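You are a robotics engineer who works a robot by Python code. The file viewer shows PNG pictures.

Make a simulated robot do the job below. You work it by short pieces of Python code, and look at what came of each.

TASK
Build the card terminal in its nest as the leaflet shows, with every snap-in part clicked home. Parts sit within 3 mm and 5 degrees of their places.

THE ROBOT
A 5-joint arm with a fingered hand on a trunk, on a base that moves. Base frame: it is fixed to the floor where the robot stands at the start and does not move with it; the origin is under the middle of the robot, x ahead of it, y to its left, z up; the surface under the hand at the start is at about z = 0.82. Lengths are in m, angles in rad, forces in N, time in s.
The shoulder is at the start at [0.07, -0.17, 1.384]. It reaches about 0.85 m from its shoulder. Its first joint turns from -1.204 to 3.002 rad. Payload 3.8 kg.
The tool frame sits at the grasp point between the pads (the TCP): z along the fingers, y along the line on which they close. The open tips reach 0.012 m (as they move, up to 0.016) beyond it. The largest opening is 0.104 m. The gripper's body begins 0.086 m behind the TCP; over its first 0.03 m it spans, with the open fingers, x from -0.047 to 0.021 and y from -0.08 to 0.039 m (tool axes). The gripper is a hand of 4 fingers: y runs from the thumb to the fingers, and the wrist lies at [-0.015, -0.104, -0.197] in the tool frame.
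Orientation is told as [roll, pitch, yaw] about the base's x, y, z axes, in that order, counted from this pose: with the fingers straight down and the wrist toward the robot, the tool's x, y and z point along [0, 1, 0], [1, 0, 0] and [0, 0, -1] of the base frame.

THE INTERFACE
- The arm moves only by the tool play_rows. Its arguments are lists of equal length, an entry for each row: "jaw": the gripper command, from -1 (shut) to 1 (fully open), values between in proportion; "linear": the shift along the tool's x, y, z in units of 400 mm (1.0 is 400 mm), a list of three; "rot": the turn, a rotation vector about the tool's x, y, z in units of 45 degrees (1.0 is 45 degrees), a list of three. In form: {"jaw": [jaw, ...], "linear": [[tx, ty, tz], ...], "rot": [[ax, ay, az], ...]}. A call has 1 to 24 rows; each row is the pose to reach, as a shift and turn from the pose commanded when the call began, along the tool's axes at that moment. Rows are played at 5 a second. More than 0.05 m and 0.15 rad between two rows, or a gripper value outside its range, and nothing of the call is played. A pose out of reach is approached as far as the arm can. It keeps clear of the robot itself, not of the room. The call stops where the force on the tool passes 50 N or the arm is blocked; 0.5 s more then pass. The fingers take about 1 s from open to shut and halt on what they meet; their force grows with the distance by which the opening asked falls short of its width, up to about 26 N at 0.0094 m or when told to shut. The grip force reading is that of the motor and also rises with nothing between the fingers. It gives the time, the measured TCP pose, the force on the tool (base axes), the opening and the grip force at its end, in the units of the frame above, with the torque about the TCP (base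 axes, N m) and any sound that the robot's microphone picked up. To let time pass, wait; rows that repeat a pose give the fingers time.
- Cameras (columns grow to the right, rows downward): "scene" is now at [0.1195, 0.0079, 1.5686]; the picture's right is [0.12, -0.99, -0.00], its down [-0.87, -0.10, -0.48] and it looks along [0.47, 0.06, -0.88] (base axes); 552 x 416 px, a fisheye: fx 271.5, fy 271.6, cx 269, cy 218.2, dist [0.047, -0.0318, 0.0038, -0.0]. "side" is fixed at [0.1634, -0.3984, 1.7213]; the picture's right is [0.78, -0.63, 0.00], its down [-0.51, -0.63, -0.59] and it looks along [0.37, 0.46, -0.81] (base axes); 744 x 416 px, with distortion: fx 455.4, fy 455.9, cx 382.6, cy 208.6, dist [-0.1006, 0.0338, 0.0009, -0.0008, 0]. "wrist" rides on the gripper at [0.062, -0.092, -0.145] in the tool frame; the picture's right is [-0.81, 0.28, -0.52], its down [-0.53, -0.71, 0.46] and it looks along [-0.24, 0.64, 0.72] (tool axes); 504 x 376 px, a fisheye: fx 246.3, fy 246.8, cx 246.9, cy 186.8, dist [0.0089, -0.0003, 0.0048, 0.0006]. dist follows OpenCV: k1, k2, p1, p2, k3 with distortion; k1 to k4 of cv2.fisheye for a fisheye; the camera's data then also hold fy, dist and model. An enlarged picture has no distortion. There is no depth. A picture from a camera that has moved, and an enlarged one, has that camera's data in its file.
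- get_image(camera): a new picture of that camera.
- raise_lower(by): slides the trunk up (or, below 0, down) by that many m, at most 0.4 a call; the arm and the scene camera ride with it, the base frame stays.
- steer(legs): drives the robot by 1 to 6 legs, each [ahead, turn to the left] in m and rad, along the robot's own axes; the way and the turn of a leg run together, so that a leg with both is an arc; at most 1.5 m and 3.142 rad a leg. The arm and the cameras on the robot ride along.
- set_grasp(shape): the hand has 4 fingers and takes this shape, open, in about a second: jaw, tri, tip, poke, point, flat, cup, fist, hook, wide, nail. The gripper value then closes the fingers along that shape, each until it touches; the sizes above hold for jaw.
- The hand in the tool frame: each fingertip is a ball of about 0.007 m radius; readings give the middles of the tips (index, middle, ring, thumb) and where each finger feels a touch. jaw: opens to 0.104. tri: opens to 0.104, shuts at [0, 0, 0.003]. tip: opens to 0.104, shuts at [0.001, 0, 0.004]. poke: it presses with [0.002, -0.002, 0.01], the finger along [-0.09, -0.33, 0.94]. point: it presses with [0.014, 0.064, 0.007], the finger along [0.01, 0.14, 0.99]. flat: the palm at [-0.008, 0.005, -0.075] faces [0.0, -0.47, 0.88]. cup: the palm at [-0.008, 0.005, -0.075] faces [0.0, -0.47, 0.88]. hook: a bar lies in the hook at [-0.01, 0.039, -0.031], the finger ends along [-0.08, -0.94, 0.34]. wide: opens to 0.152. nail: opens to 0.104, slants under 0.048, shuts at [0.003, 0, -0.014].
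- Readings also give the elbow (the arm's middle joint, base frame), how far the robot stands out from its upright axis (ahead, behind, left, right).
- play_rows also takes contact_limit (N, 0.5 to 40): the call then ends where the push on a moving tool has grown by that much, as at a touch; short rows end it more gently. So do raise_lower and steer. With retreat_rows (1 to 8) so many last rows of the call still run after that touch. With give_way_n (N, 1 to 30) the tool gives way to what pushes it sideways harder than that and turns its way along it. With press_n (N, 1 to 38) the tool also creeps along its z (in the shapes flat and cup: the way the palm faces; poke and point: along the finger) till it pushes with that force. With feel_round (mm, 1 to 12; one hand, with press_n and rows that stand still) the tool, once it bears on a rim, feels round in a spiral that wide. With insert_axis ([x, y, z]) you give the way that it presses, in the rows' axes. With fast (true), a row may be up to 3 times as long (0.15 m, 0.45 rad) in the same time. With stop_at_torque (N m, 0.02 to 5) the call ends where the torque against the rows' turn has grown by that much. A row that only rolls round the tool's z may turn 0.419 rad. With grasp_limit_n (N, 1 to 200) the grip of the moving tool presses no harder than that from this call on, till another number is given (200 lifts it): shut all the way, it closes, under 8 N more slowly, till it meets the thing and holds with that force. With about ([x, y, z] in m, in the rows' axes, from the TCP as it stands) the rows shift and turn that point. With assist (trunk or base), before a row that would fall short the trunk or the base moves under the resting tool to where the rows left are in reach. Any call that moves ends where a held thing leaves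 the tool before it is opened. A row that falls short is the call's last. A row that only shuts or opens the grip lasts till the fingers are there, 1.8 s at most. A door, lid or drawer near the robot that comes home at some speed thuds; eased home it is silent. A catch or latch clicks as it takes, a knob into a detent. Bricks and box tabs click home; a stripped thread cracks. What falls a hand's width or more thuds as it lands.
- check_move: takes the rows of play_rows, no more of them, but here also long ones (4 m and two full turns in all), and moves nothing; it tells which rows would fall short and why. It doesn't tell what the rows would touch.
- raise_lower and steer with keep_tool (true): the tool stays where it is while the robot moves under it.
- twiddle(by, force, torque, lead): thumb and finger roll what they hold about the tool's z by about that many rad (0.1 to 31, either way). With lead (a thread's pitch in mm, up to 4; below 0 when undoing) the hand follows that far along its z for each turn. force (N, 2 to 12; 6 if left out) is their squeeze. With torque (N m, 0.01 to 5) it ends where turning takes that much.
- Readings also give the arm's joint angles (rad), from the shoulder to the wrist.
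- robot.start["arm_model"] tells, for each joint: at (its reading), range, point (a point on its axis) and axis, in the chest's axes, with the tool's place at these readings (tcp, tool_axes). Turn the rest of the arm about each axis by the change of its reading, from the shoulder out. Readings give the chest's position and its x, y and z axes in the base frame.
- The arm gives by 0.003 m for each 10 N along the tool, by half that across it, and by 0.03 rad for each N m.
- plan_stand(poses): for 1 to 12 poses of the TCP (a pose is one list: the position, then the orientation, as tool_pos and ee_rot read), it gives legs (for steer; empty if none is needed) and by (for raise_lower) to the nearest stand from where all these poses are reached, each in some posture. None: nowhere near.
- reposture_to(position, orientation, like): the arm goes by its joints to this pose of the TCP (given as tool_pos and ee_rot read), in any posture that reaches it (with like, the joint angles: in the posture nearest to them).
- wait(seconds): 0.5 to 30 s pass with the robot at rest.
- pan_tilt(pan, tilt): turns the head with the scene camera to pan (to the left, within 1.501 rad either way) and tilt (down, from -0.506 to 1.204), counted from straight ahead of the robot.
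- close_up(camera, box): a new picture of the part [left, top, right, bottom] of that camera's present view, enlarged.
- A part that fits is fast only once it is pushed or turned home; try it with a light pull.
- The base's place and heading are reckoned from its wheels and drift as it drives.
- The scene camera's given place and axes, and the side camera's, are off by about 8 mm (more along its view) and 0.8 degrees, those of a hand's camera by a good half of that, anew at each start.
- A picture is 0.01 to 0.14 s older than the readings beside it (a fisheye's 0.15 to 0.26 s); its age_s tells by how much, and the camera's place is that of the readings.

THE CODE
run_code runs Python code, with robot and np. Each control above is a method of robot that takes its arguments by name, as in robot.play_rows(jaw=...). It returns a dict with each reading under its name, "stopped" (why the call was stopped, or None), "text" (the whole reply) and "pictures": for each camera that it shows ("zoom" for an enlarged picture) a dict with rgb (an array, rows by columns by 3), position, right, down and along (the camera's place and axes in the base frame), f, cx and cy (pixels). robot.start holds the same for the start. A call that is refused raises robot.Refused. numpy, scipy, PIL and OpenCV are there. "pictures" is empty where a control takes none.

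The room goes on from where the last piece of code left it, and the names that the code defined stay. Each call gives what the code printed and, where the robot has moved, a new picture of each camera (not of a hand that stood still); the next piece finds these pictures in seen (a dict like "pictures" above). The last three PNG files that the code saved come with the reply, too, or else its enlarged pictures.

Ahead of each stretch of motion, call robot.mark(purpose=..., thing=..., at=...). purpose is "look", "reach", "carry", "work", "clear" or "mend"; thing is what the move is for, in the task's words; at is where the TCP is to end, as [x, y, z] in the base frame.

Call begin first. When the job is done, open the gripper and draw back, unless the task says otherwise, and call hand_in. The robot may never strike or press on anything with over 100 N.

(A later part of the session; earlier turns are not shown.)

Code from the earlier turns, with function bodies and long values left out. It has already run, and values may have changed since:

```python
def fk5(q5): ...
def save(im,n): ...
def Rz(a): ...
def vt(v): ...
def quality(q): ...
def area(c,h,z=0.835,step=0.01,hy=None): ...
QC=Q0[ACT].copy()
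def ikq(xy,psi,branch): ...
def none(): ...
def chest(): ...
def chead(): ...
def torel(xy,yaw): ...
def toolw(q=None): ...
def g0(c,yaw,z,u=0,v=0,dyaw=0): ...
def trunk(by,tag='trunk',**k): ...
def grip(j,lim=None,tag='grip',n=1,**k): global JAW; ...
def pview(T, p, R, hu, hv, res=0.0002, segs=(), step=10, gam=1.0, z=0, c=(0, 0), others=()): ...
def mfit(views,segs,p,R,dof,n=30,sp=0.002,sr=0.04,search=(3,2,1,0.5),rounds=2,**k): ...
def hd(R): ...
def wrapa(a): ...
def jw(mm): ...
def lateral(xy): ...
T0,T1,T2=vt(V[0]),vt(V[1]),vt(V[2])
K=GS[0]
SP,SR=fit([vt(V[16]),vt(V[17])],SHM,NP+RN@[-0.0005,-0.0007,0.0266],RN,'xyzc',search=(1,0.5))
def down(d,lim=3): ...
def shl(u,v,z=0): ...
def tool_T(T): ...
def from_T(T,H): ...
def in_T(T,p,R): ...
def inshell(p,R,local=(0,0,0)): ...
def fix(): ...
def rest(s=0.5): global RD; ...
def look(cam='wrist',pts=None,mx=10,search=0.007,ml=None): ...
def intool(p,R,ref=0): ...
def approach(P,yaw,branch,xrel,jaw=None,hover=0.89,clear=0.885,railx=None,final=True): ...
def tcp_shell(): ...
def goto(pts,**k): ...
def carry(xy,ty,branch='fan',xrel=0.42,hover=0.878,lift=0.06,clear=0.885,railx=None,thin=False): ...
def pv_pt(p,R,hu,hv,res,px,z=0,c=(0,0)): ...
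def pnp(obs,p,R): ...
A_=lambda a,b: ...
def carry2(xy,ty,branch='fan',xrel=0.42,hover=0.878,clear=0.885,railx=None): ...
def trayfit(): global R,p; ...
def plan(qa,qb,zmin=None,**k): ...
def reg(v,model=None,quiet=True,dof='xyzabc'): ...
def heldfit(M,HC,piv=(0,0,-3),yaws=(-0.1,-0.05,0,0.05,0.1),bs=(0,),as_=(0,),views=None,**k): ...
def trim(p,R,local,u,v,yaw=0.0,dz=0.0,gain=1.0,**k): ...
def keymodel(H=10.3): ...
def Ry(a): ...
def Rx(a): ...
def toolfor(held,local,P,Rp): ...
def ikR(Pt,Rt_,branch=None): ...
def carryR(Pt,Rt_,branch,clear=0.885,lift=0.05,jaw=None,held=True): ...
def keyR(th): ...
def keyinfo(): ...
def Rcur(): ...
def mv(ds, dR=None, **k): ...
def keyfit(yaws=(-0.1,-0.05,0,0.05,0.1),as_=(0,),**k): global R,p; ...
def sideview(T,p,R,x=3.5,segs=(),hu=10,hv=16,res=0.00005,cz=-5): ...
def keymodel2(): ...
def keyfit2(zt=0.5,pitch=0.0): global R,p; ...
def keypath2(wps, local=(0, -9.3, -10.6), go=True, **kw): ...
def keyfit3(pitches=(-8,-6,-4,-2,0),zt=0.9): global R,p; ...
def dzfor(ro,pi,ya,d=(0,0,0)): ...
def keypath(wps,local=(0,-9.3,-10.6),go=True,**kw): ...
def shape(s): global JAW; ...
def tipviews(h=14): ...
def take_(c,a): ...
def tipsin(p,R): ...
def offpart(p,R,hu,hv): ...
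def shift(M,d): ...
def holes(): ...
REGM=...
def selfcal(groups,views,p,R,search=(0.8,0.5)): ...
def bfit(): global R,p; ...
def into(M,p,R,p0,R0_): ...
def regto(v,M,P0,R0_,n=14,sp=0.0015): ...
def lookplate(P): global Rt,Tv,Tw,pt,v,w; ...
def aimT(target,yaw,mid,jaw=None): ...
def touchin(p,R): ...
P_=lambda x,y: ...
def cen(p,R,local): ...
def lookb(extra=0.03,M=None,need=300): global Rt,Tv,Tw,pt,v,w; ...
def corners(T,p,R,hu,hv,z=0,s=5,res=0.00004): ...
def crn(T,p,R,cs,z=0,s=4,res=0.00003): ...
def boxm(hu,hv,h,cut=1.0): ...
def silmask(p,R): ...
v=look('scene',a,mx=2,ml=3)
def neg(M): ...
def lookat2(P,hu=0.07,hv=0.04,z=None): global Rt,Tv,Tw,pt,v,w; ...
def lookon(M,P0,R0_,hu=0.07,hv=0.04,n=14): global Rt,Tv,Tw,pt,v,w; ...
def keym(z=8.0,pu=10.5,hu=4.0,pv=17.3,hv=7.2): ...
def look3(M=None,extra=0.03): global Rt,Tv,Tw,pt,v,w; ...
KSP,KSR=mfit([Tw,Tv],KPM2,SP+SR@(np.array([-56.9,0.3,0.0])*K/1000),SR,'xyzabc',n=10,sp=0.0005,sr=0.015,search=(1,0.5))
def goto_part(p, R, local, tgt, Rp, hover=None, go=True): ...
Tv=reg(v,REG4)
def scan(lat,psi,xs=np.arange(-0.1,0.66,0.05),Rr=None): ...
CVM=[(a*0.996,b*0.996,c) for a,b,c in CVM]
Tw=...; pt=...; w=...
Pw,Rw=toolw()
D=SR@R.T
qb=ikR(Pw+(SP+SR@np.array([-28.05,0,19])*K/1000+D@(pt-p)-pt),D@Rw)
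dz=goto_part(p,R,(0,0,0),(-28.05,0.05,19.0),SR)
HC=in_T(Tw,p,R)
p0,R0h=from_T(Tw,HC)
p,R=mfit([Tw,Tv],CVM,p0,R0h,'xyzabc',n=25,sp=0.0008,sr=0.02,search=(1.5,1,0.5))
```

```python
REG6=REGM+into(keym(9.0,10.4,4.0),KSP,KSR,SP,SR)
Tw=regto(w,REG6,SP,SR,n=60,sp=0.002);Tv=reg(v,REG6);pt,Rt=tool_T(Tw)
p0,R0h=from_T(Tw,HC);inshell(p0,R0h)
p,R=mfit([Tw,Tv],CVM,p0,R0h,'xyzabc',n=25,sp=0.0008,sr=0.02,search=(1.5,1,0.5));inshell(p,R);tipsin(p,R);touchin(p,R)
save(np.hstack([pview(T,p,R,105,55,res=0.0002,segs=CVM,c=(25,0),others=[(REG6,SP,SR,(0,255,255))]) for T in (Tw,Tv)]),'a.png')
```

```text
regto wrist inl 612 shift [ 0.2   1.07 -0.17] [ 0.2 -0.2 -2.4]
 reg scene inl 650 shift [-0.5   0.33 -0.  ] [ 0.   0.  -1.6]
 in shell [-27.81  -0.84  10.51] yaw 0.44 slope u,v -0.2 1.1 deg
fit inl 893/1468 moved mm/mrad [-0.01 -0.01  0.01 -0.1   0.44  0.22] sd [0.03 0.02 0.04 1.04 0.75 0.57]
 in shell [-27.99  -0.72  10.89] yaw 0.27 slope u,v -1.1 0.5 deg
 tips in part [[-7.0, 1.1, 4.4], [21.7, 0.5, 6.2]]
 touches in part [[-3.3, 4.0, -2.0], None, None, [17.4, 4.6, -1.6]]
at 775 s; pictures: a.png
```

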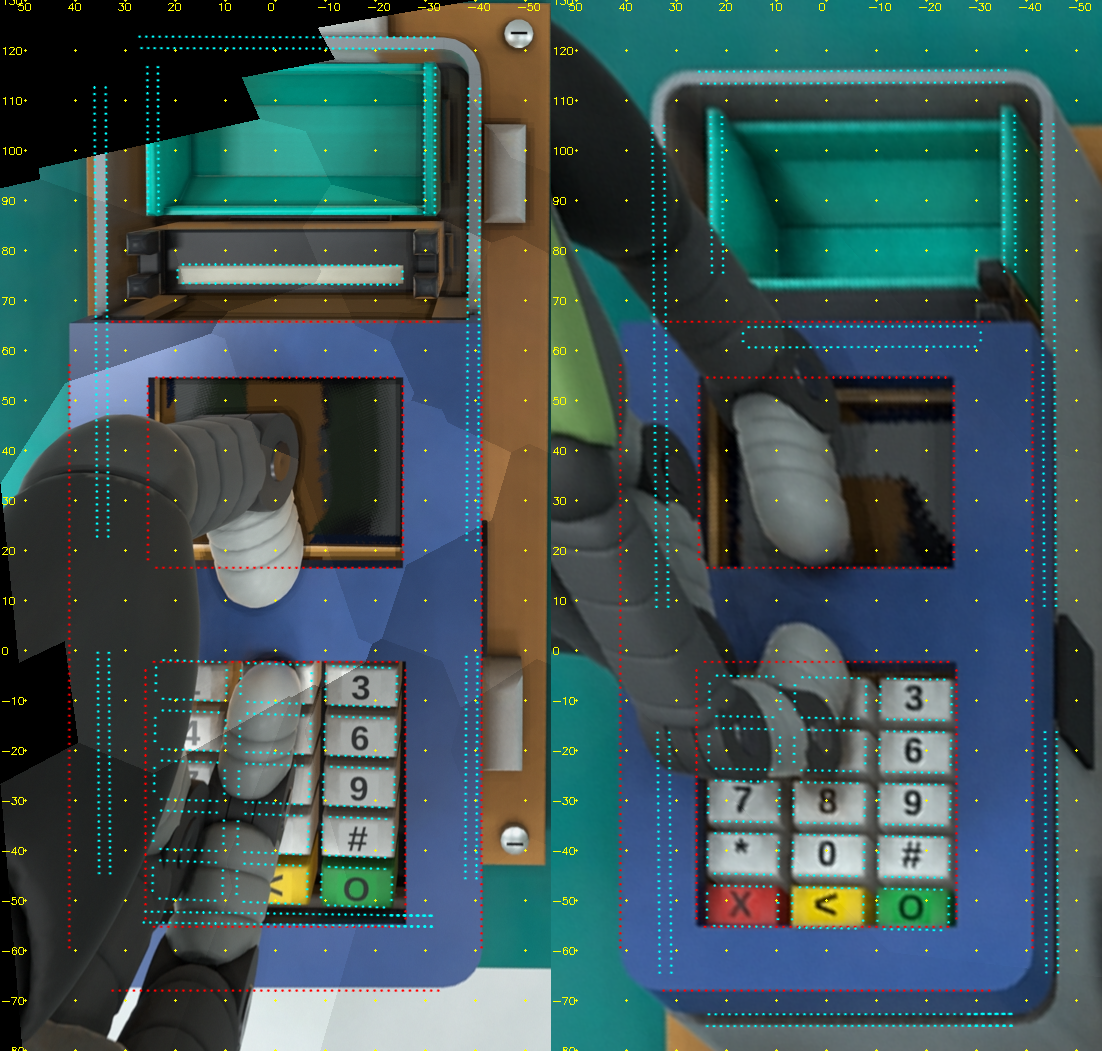

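```python
HC=in_T(Tw,p,R)
mv([(-0.05,0.8,0.3)],dR=Rz(np.radians(-0.2)));rest();look3(REG6)
p0,R0h=from_T(Tw,HC);inshell(p0,R0h)
p,R=mfit([Tw,Tv],CVM,p0,R0h,'xyzabc',n=25,sp=0.0008,sr=0.02,search=(1.5,1,0.5));inshell(p,R);tipsin(p,R);touchin(p,R)
save(np.hstack([pview(T,p,R,105,55,res=0.0002,segs=CVM,c=(25,0),others=[(REG6,SP,SR,(0,255,255))]) for T in (Tw,Tv)]),'a.png')
```

```text
tilt max 7.2 1 rows
path [0.4763, 0.0722, 0.8591] F [0.1, -0.1, -0.7] w 0.0117 g 9.0 | touch: [[-0.0011, 0.0087, -0.0071], -, -, [-0.0023, -0.0104, -0.0062]]
  dq [ 5.  3. -4. 11.  1.] chest z 1.156
rest z 0.8591 w 0.0117 g 9.3 ['mean force: [-0.18, -0.08, 0.37]', 'touch: [[-0.0012, 0.0085, -0.0072], -, -, [-0.0018, -0.0096, -0.0075]]']
scene 112 111 good 100 d [ 1.1  0.3 -0.2 -0.  -0.7 -0.9] stand [  9.3   8.1 -71.8]
wrist 5 3 good 2 d [-0.2  0.  -0.5  0.5  1.  -0.5] stand [ 10.1   8.8 -71.1]
 regto wrist inl 666 shift [ 0.36  2.92 -1.78] [ 0.1 -0.2 -0.2]
 reg scene inl 680 shift [-0.57  0.48  0.  ] [-0.   0.1 -2.6]
 tips in shell [[-35.2, 2.5, 15.6], [-6.4, 2.0, 16.8]] tool yaw 178.95
 in shell [-28.25   1.45  10.99] yaw 0.17 slope u,v -1.1 0.5 deg
fit inl 941/1468 moved mm/mrad [-0.    0.    0.01  0.22 -0.08 -0.02] sd [0.02 0.02 0.03 1.18 0.67 0.53]
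 in shell [-28.23   1.38  10.68] yaw 0.19 slope u,v -0.6 1.3 deg
 tips in part [[-7.0, 1.2, 4.8], [21.8, 0.7, 6.4]]
 touches in part [[-2.8, 4.0, -1.5], None, None, [15.1, 4.3, -1.7]]
at 777 s; pictures: scene, wrist, side, a.png
```

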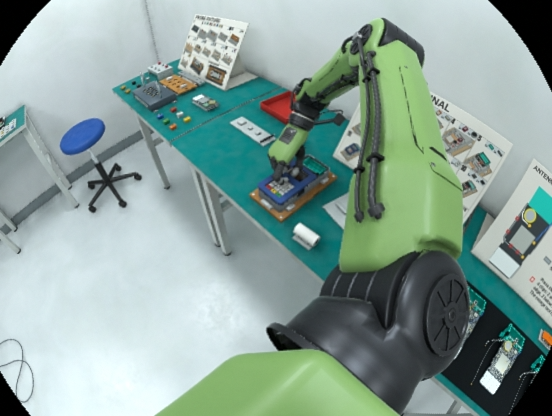

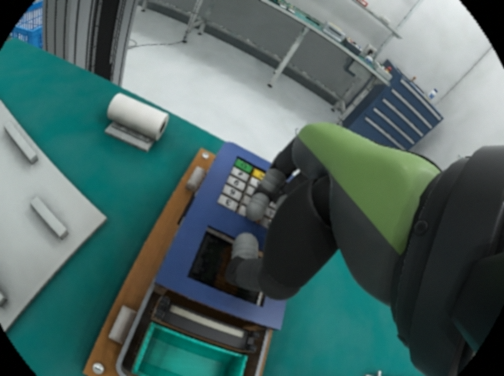

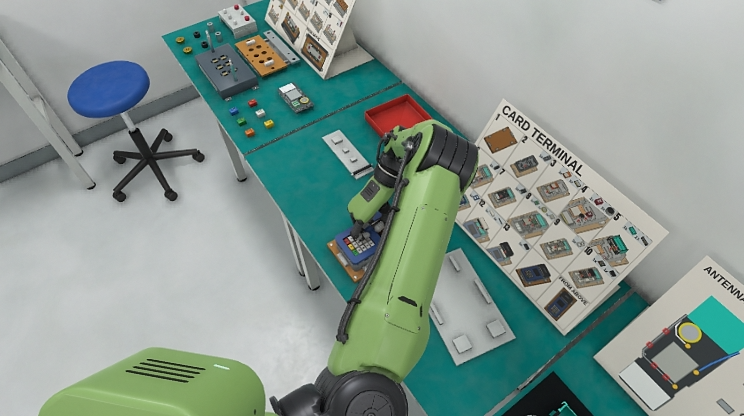

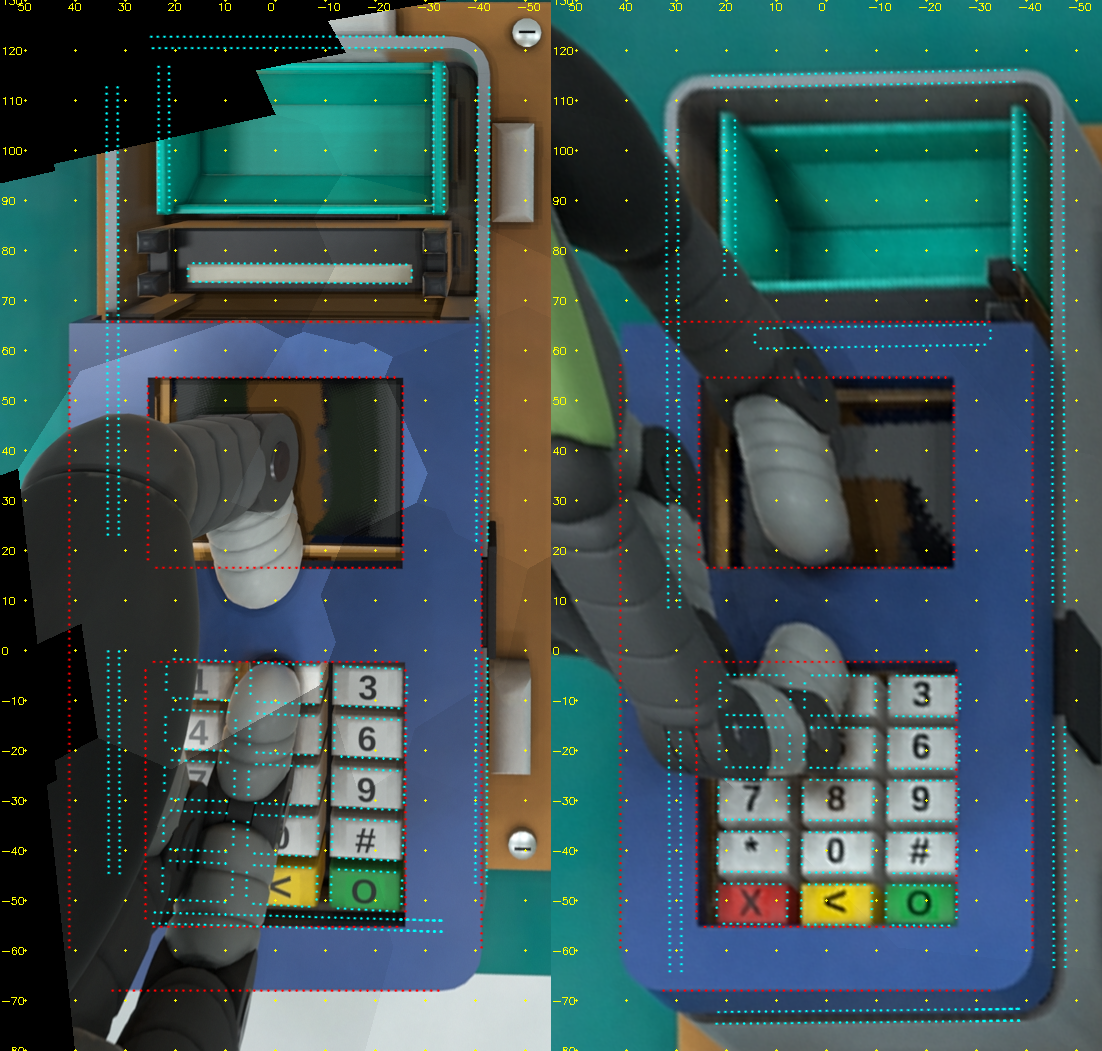

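```python
HC=in_T(Tw,p,R)
mv([(0.15,-1.45,0.0)]);rest();look3(REG6)
p0,R0h=from_T(Tw,HC);inshell(p0,R0h)
p,R=mfit([Tw,Tv],CVM,p0,R0h,'xyzabc',n=25,sp=0.0008,sr=0.02,search=(1.5,1,0.5));inshell(p,R);tipsin(p,R);touchin(p,R)
none()
```

```text
tilt max 7.3 1 rows
path [0.4769, 0.0713, 0.8587] F [-0.7, 0.1, 0.5] w 0.0118 g 9.2 | touch: [[-0.0006, 0.0091, -0.0072], -, -, [-0.0021, -0.0098, -0.0077]]
  dq [ 4.  3. -3. 10.  1.] chest z 1.1562
rest z 0.8587 w 0.0118 g 8.9 ['mean force: [0.13, 0.57, 0.57]', 'touch: [[-0.0009, 0.009, -0.0066], -, -, [-0.002, -0.0097, -0.0063]]']
scene 112 109 good 98 d [ 1.   0.3 -0.2 -0.  -0.7 -0.9] stand [  9.3   8.3 -71.7]
wrist 3 3 good 2 d [ 0.7 -0.7 -0.7 -0.3 -0.3  0.1] stand [  8.9   7.8 -70.9]
 regto wrist inl 589 shift [ 0.39  2.88 -1.7 ] [ 0.1 -0.2 -0.8]
 reg scene inl 658 shift [-0.55  0.45 -0.  ] [-0.   0.1 -2.6]
 tips in shell [[-35.0, 1.3, 15.6], [-6.2, 0.8, 16.8]] tool yaw 178.92
 in shell [-28.07   0.22  10.73] yaw 0.16 slope u,v -0.8 1.3 deg
fit inl 934/1468 moved mm/mrad [ 0.    0.   -0.   -0.05  0.   -0.02] sd [0.03 0.02 0.04 1.15 0.74 0.63]
 in shell [-28.05   0.27  10.57] yaw 0.20 slope u,v -0.9 1.4 deg
 tips in part [[-7.1, 1.2, 4.9], [21.7, 0.6, 6.6]]
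 touches in part [[-3.4, 3.6, -1.9], None, None, [15.2, 4.2, -2.7]]
at 778 s; pictures: scene, wrist, side
```

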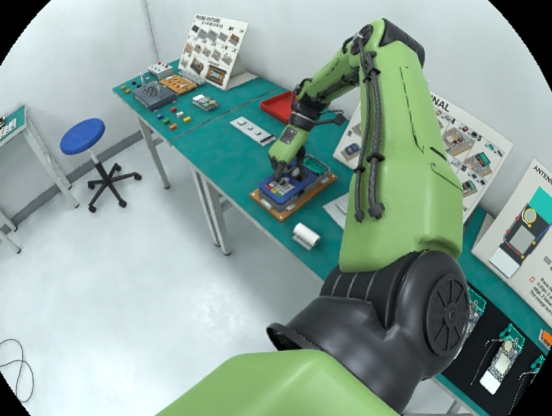

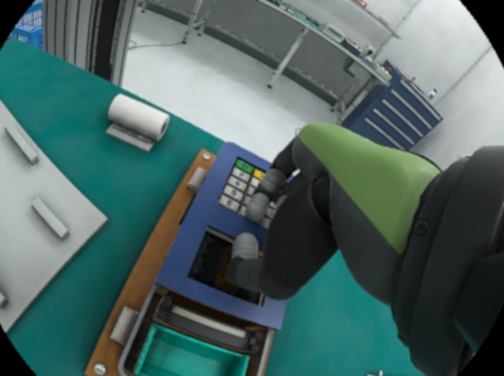

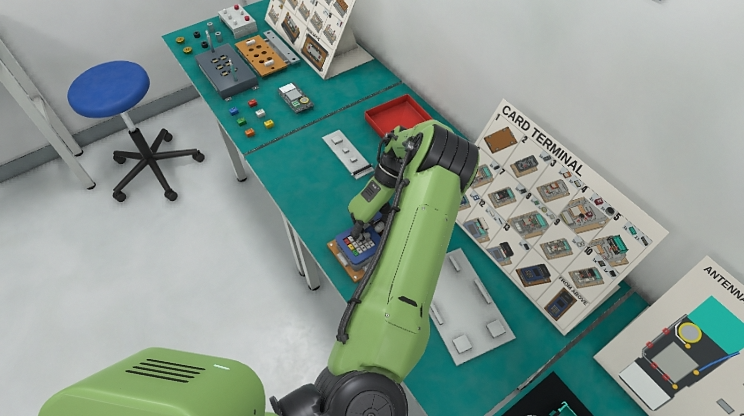

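```python
grip(jw(19));rest();look3(REG6)
p0=SP+SR@(np.array([-28.05,0.1,7.5])*K/1000)
p,R=mfit([Tw,Tv],CVM,p0,SR,'xyzabc',n=30,sp=0.001,sr=0.02,search=(1.5,1,0.5));inshell(p,R);tipsin(p,R)
save(np.hstack([pview(T,p,R,105,55,res=0.0002,segs=CVM,c=(25,0),others=[(REG6,SP,SR,(0,255,255))]) for T in (Tw,Tv)]),'a.png')
```

```text
grip [0.4771, 0.0711, 0.8585] F [-0.5, -0.5, 1.2] w 0.0178 g 0.0 | mean force: [0.43, -0.16, 0.47] | touch: [[0.0027, 0.0152, -0.0061], -, -, -]
  tips [[3.5, 16.2, -13.1], [-8.9, -2.1, -58.6], [-25.1, -4.6, -66.4], [1.6, -17.8, -14.3]]
rest z 0.8585 w 0.0187 g 0.1 ['mean force: [0.03, -0.23, 0.16]']
scene 113 111 good 99 d [ 0.9  0.4 -0.3 -0.  -0.7 -0.9] stand [  9.4   8.3 -71.8]
wrist 3 3 good 2 d [ 0.9 -0.8 -0.8 -0.4 -0.3  0.1] stand [  9.    7.8 -70.9]
 regto wrist inl 669 shift [ 0.38  2.86 -1.52] [ 0.1 -0.2 -0.9]
 reg scene inl 740 shift [-0.77  0.41  0.03] [-0.  -0.1 -2.4]
 tips in shell [[-38.9, 1.3, 14.9], [-4.5, 1.9, 15.4]] tool yaw 178.94
fit inl 919/1468 moved mm/mrad [ 0.02 -0.    0.02  0.13 -0.4  -0.04] sd [0.03 0.03 0.04 1.13 0.74 0.6 ]
 in shell [-27.6    0.29   8.08] yaw -0.06 slope u,v 0.1 -0.1 deg
 tips in part [[-11.3, 1.0, 6.9], [23.1, 1.6, 7.3]]
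at 779 s; pictures: scene, wrist, side, a.png
```

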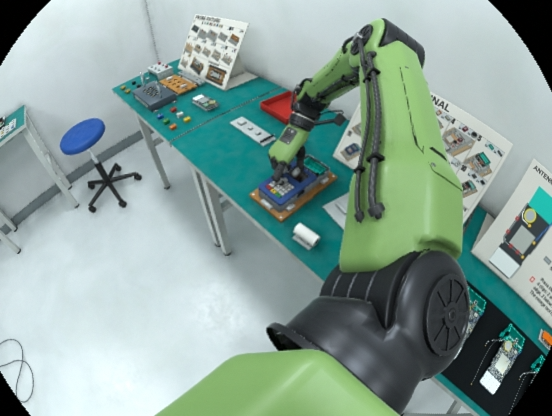

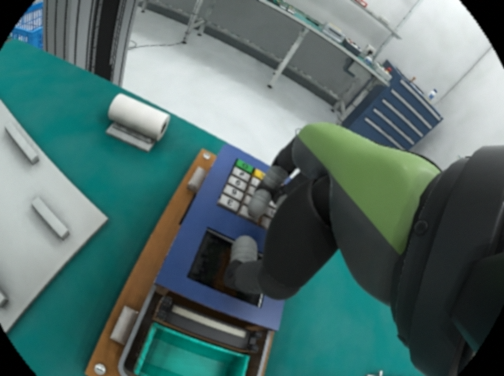

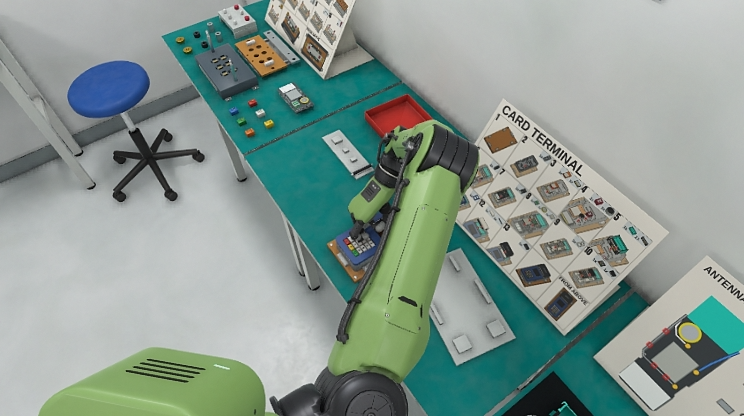

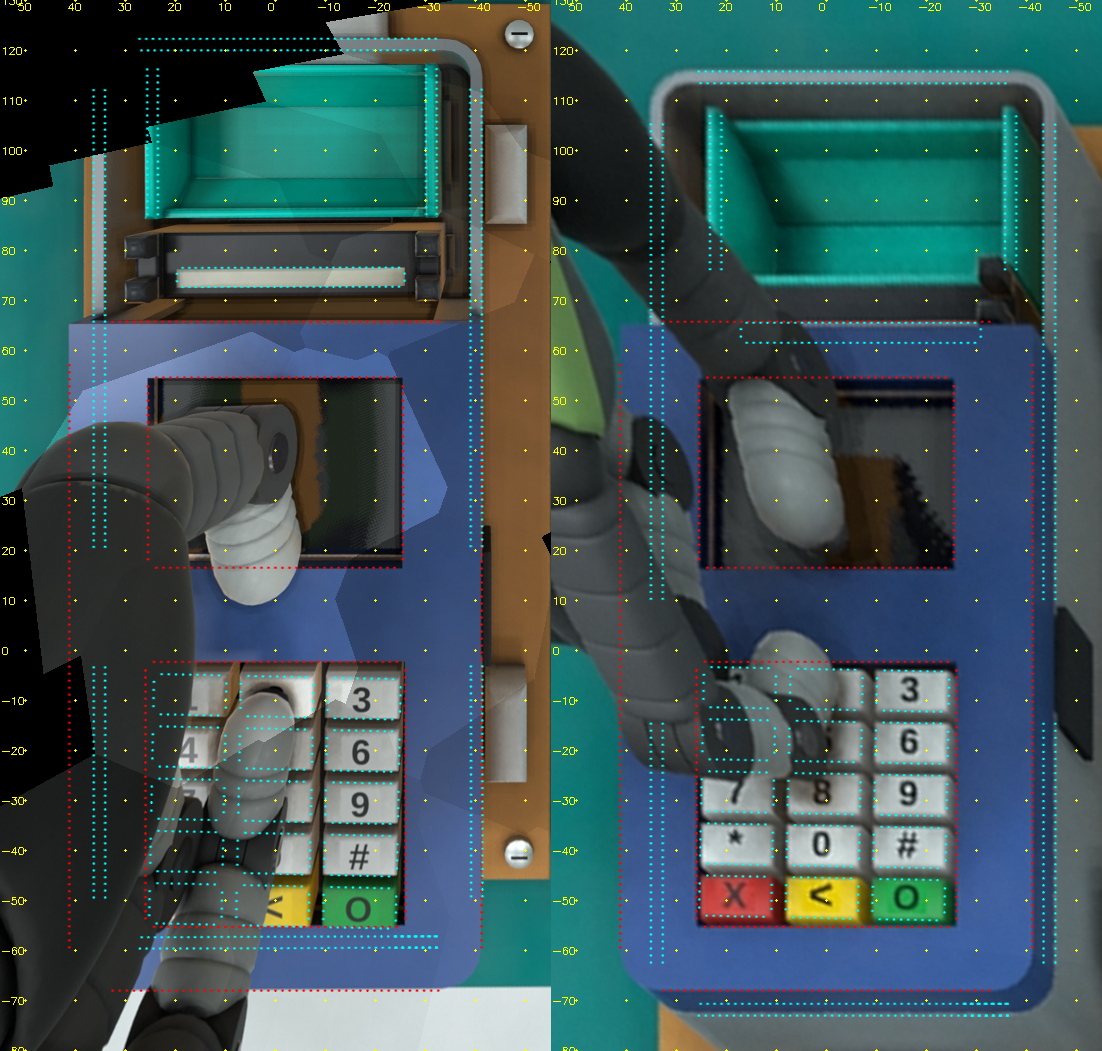

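```python
robot.mark(purpose='work',thing='front cover',at=[float(x) for x in toolw()[0]])
mv([(0.8,-0.5,2.5),(0.8,-0.5,5.0)],step=0.004)
grip(-1,9)
r=down(0.0095,13);r=rest()
none()
```

```text
tilt max 7.8 2 rows
path [0.4774, 0.0697, 0.8642] F [0.7, -0.3, 1.0] w 0.0196 g 0.1 
  dq [-4.  4. -2.  0. -3.] chest z 1.1607
grip [0.4775, 0.0697, 0.8642] F [-0.4, 0.5, 0.3] w 0.0 g 9.2 | mean force: [-0.15, 0.04, -0.2]
  tips [[4.3, 4.1, -12.8], [-9.1, -4.3, -47.4], [-24.9, -7.1, -54.4], [2.8, -8.8, -15.3]]
trunk [0.4776, 0.0703, 0.8564] F [-0.2, -0.8, 4.5] w 0.0 g 9.1 | heard: snap
  chest z 1.1516 moved -0.0091 dq [-3.  6. -4.  0. -1.]
rest z 0.8563 w 0.0 g 9.4 ['mean force: [0.16, -0.2, 4.97]']
at 784 s; pictures: scene, wrist, side
```

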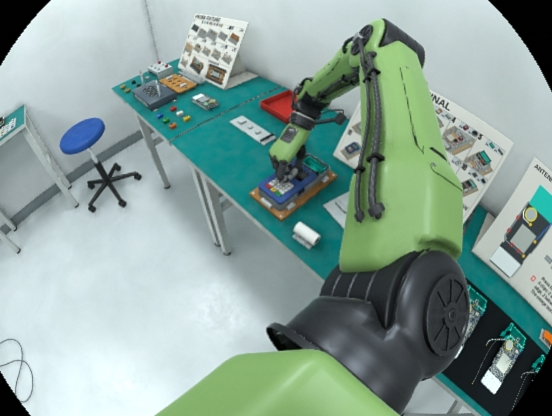

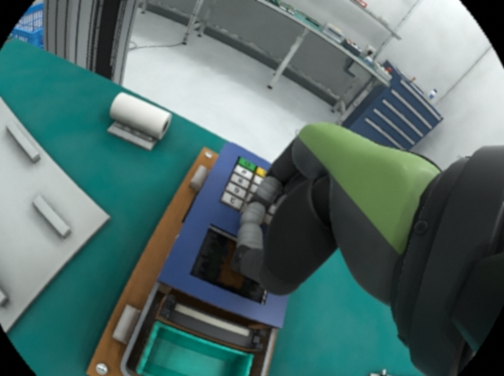

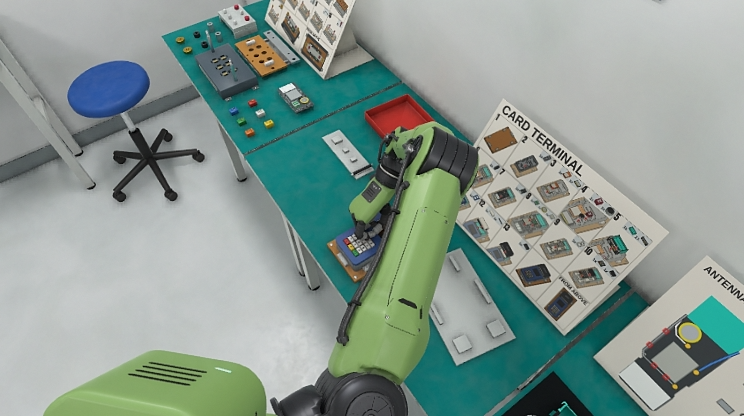

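```python
look3(REG6)
CSP,CSR=mfit([Tw,Tv],CVM,SP+SR@(np.array([-27.8,0.2,8.0])*K/1000),SR,'xyzabc',n=15,sp=0.0006,sr=0.01,search=(1.5,1,0.5));inshell(CSP,CSR)
REG7=REGM+into(CVM,CSP,CSR,SP,SR)
w2=look('wrist',area(shl(66,0),0.035,hy=0.04,z=0.856,step=0.01),mx=16,ml=1);w2['tiles']=w2['tiles']+w['tiles'];Tw_=regto(w2,REG7,SP,SR,n=30,sp=0.002)
save(np.hstack([pview(T,SP,SR,34,44,res=0.0001,z=0,c=(66,0),step=5) for T in (Tw_,Tv)]),'a.png');print([np.round((T[0]['position']-SP)@SR*1000) for T in (Tw_,Tv)])
save(np.vstack([np.hstack([pview(T,SP,SR,12,10,res=0.00004,z=z_,c=(48,b),step=2) for b in (31,-30)]) for T,z_ in ((Tw_,4),(Tv,4))]),'b.png')
```

```text
scene 112 109 good 100 d [ 0.8  0.2 -0.1 -0.  -0.8 -1.1] stand [  9.6   8.3 -71.6]
wrist 4 3 good 2 d [-0.4  0.1 -0.2  0.1  1.   0.4] stand [ 10.    8.8 -71.3]
 regto wrist inl 713 shift [ 0.33  2.87 -1.54] [ 0.1 -0.1  0.6]
 reg scene inl 748 shift [-0.77  0.32  0.01] [-0. -0. -2.]
 tips in shell [[-22.4, -1.9, 13.4], [-12.3, 1.5, 14.9]] tool yaw 178.88
fit inl 859/1468 moved mm/mrad [ 0.01  0.   -0.01  0.06 -0.23 -0.16] sd [0.03 0.03 0.04 1.06 0.83 0.64]
 in shell [-27.85   0.19   7.81] yaw 0.02 slope u,v -0.1 0.3 deg
wrist 1 1 good 1 d [-0.2  0.1 -0.2  0.3  0.4 -0.1] stand [ 10.2   8.9 -71.3]
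 regto wrist inl 912 shift [ 0.26  2.86 -0.37] [ 0.1 -0.2 -0. ]
[array([ 74., -42., 147.]), array([-383., -314.,  498.])]
at 784 s; pictures: a.png, b.png
```

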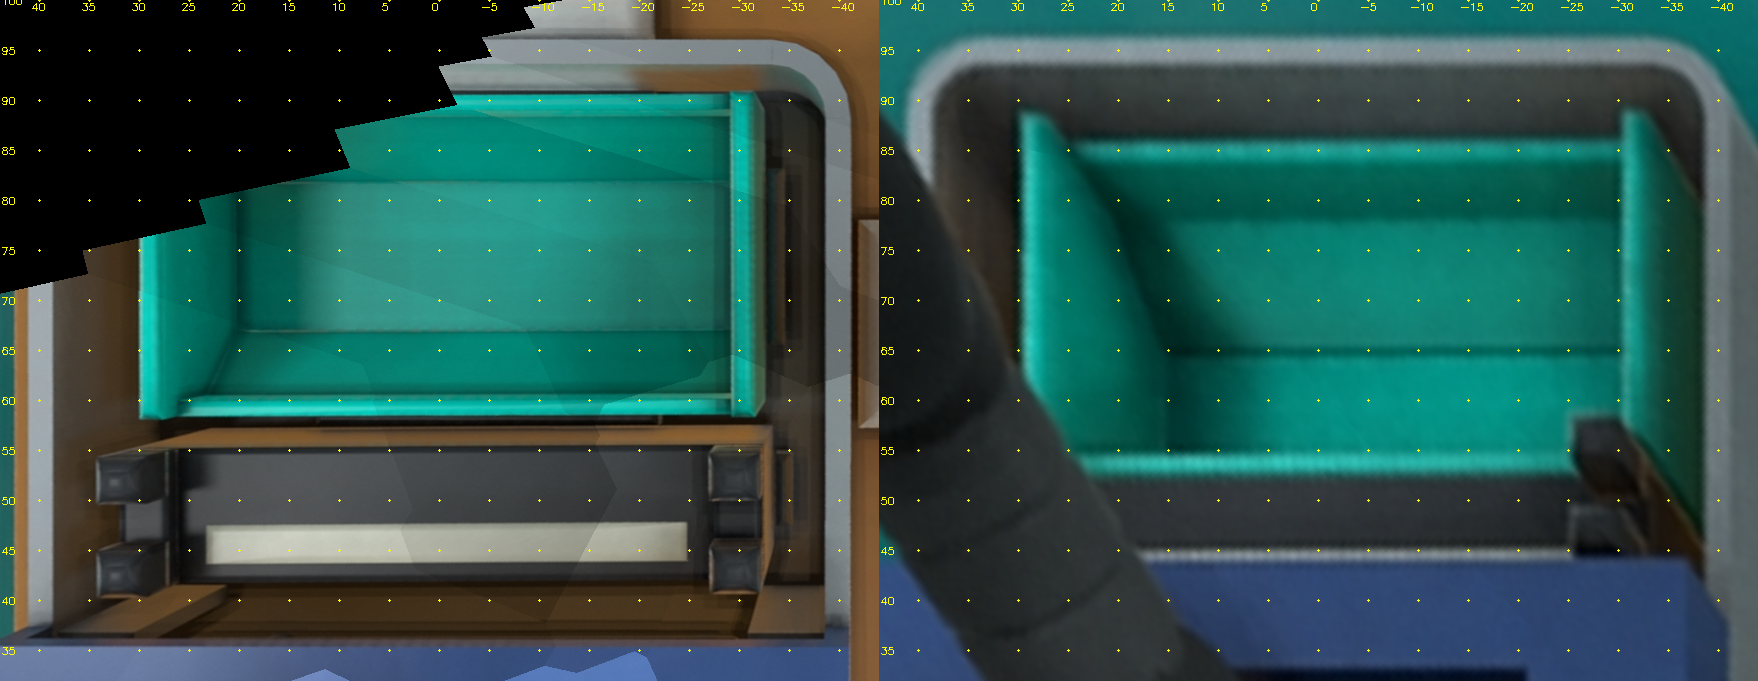

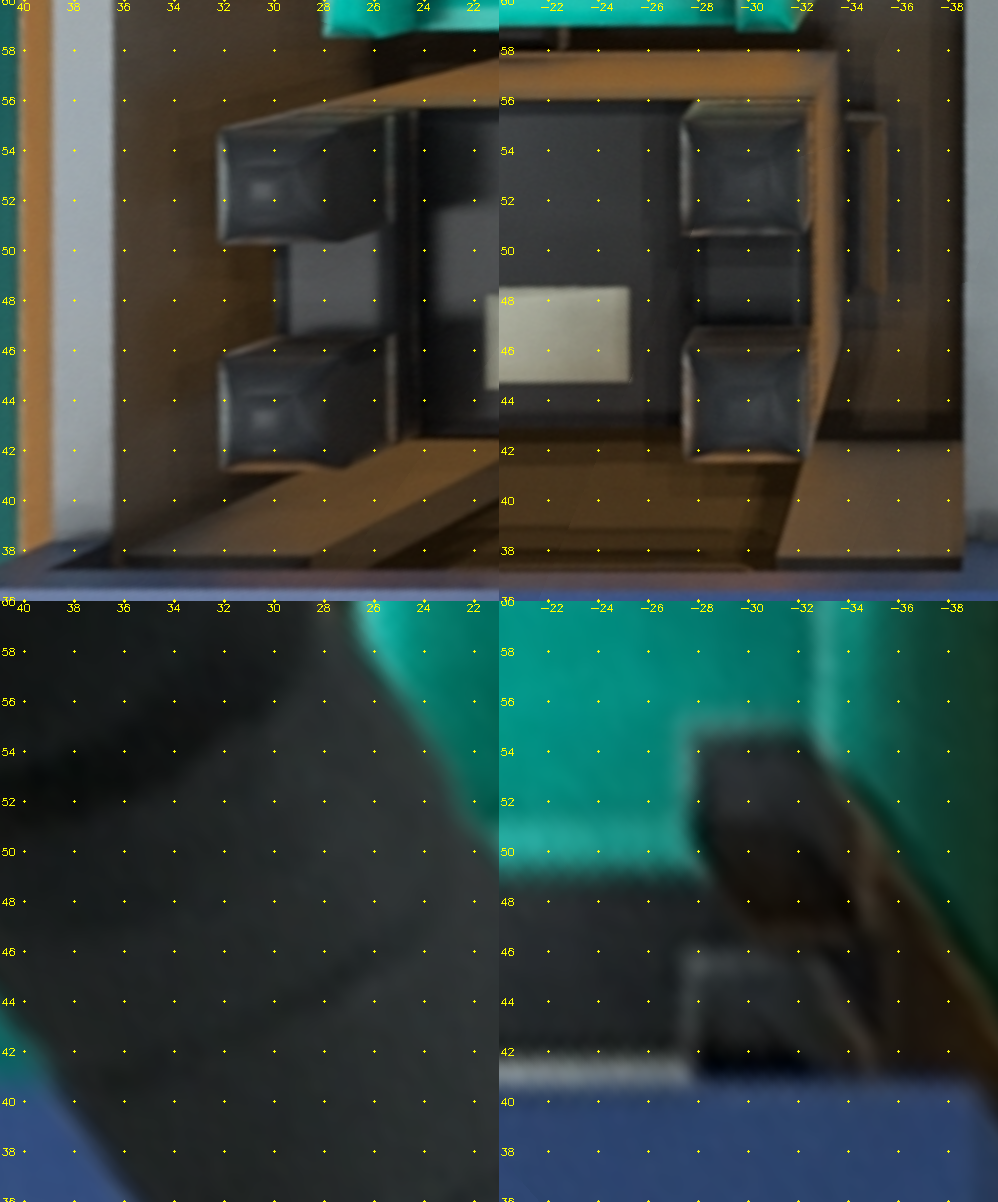

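```python
ROP,y_=g0((0.403,-0.08),1,0.842,0,-1.5);ROR=Rz(y_);print(ROP,np.degrees(y_),torel(ROP,0),torel(shl(74.4,0),0))
a=area(ROP,0.035,hy=0.04,z=0.84,step=0.015);v3=look('scene',a,mx=3,ml=3);w3=look('wrist',a,mx=6,ml=3);s_=look('side',a,mx=3)
Ts=[vt(w3),vt(v3),vt(s_),T0]
save(np.hstack([pview(T,ROP,ROR,40,42,res=0.00018,step=10) for T in Ts]),'a.png');print([np.round((T[0]['position']-ROP)@ROR*1000) for T in Ts])
```

```text
[ 0.4062 -0.0833  0.84  ] 1.121394233855069 (array([ 0.2821, -0.3468]), np.float64(-1.5090301501325667)) (array([ 0.4117, -0.5198]), np.float64(-1.5090301501325667))
scene 70 95 good 90 d [ 1.   0.5 -0.  -0.  -0.  -1.4] stand [ 10.    8.8 -71.3]
wrist 4 3 good 2 d [-0.4  0.1 -0.1 -0.   0.9  0.4] stand [ 10.1   8.9 -71.3]
[array([179.,  76., 165.]), array([-299., -162.,  517.]), array([-249., -309.,  881.]), array([-284.,   84.,  739.])]
at 784 s; pictures: a.png
```

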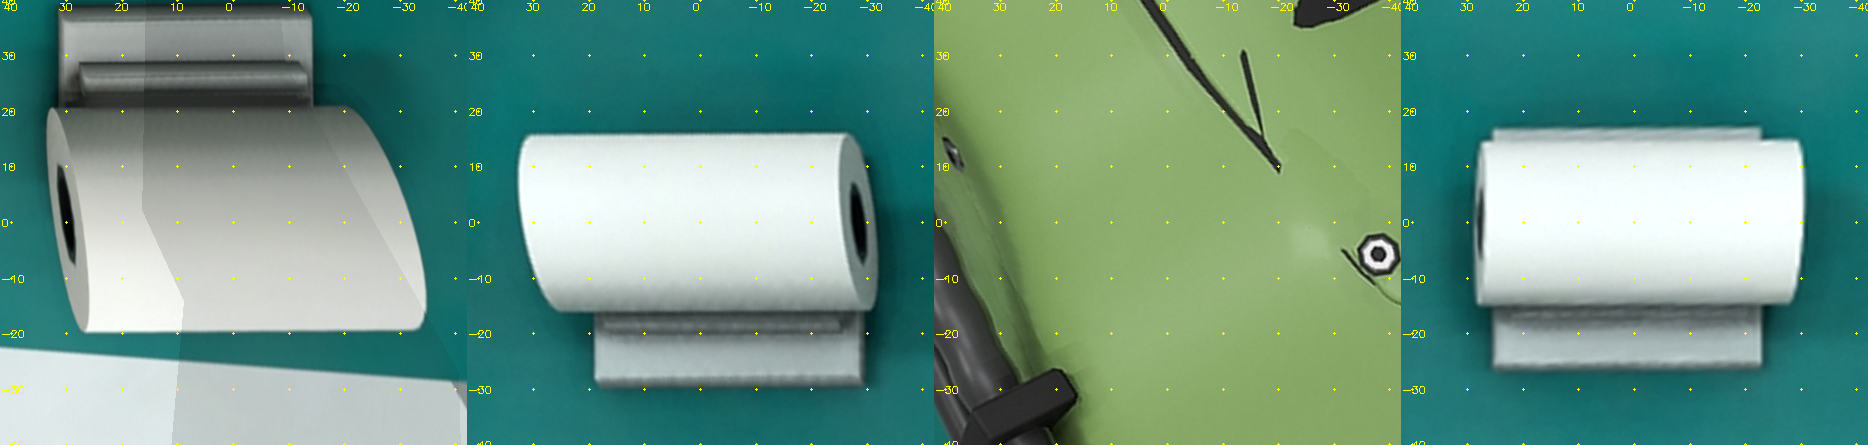

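```python
ROP=ROP+ROR@np.array([0.0003,-0.00045,-0.0005])
gp=ROP+[0,0,0.0093]
robot.mark(purpose='reach',thing='paper roll',at=[float(x) for x in gp])
yaw=hd(ROR)+np.pi/2;xr=torel(gp,0)[0][0];qb=ikq((xr,lateral(gp)),wrapa(yaw-chead()),'fan');print(qb,quality(qb),fk5(qb)[0])
Q=plan(QC,qb);zr=np.array([fk5(q)[0][2] for q in Q]);by=0.893-zr.min()-chest()[0][2];print(by)
trunk(by);shape('tip')
approach(gp,yaw,'fan',xr,jaw=jw(68),hover=0.884,clear=0.885)
lookat2(ROP+[0,0,0.005],0.035,0.04)
save(np.hstack([pview(T,ROP,ROR,40,55,res=0.00018,step=10) for T in (Tw,Tv)]),'a.png');print([np.round((T[0]['position']-ROP)@ROR*1000) for T in (Tw,Tv)]);tipsin(ROP,ROR)
```

```text
[-0.9443  1.2268  2.1314 -0.5084  1.1614] (np.float64(0.06289710958060891), array([0.9579, 0.6469]), np.float64(0.20757748572428736)) [ 0.2817 -0.3472 -0.4706]
0.21204064135566747
trunk [0.4779, 0.0688, 1.0663] F [0.5, 0.1, -0.8] w 0.0 g 8.7 
  chest z 1.3596 moved 0.2080 dq [-1.  4. -4.  7.  1.]
shape [0.4778, 0.0706, 1.0662] F [-0.1, 0.5, 0.5] w 0.0934 g 0.0 
[[-0.1, 55.8, 3.4], [-7.7, -3.9, -47.7], [-25.1, -7.2, -55.8], [0.9, -58.1, 2.3]]
14 rows; min [ 0.2808 -0.4306 -0.4706] max [ 0.4245 -0.3458 -0.2984] tilt 5.7
goal rel [ 0.2808 -0.3458] psi 4.7 [-0.9446  1.2219  2.1358 -0.5127  1.1564] z 0.889 zmin 0.889 slope [0.9641 0.655 ]
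arm [0.4021, -0.065, 0.8895] F [-0.5, 1.1, -0.2] w 0.0694 g 0.0 
  dq [  3.  -9. -10.  10.  -9.] chest z 1.3628
rest z 0.8895 w 0.0693 g 0.1 ['mean force: [0.02, -0.19, -0.05]']
scene 180 179 good 172 d [ 0.3  0.3 -0.2  0.   0.3  0.4] stand [  9.8   8.7 -71.8]
wrist 20 19 good 15 d [ 0.5  0.2 -0.2  0.9  0.3 -0.8] stand [ 10.7   8.2 -71.9]
[array([-58., -93., 196.]), array([-298., -160.,  726.])]
 tips in part [[2.1, 38.3, 46.7], [1.9, -44.4, 46.8]]
at 792 s; pictures: scene, wrist, side, a.png
```

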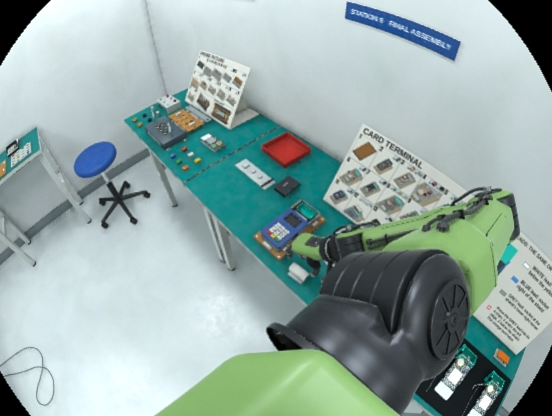

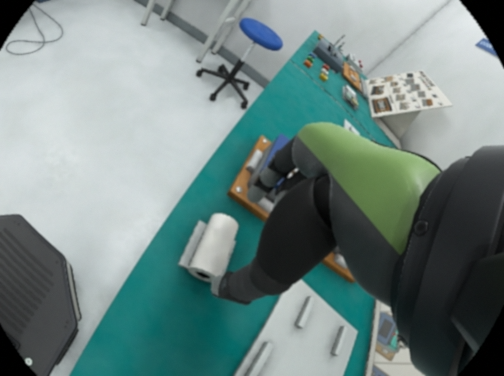

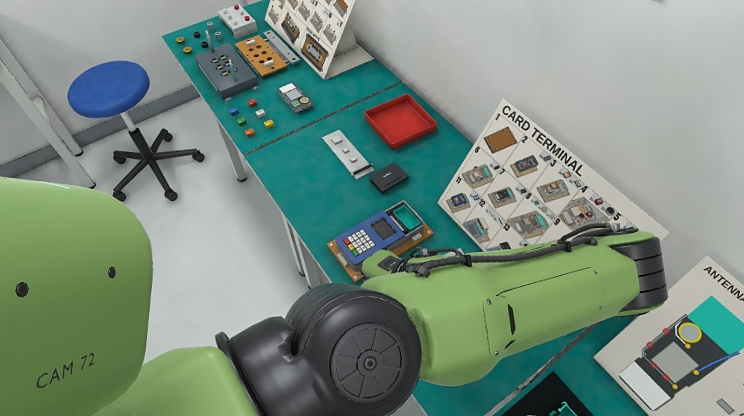

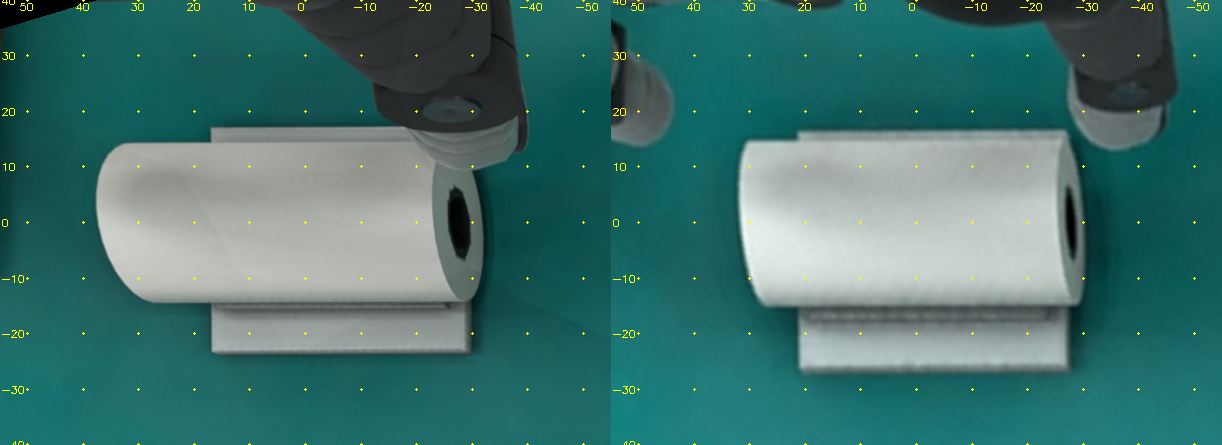

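```python
ROP=ROP+ROR@np.array([0,0.00045,0])
z=aimT(ROP,hd(ROR)+np.pi/2,(0.6,-0.6,3.3),jaw=jw(65));zt=ROP[2]+0.009
r=down(z-zt,2.5);rest();lookat2(ROP+[0,0,0.005],0.035,0.04);tipsin(ROP,ROR)
save(np.hstack([pview(T,ROP,ROR,40,55,res=0.00018,step=10) for T in (Tw,Tv)]),'a.png')
```

```text
nudge [-1.22  3.34] yaw -0.13 dz 4.20
nudge [0.4006, -0.0621, 0.8929] F [-0.4, -0.3, -0.6] w 0.065 g 0.1 
  dq [  1. -10. -11.  14. -14.]
trunk [0.4021, -0.0623, 0.8516] F [-0.2, 1.1, 0.3] w 0.0658 g 0.0 
  chest z 1.3209 moved -0.0419 dq [  2. -13. -14.  19. -17.]
rest z 0.8516 w 0.0658 g 0.0 ['mean force: [0.08, -0.01, -0.24]']
scene 192 187 good 179 d [ 0.2  0.2 -0.1 -0.  -0.2 -0.2] stand [  9.7   8.8 -71.9]
wrist 13 12 good 11 d [1.5 0.2 0.2 0.8 0.3 0.3] stand [ 10.6   8.9 -71.4]
 tips in part [[0.7, 39.3, 8.9], [0.5, -39.1, 9.4]]
at 797 s; pictures: scene, wrist, side, a.png
```

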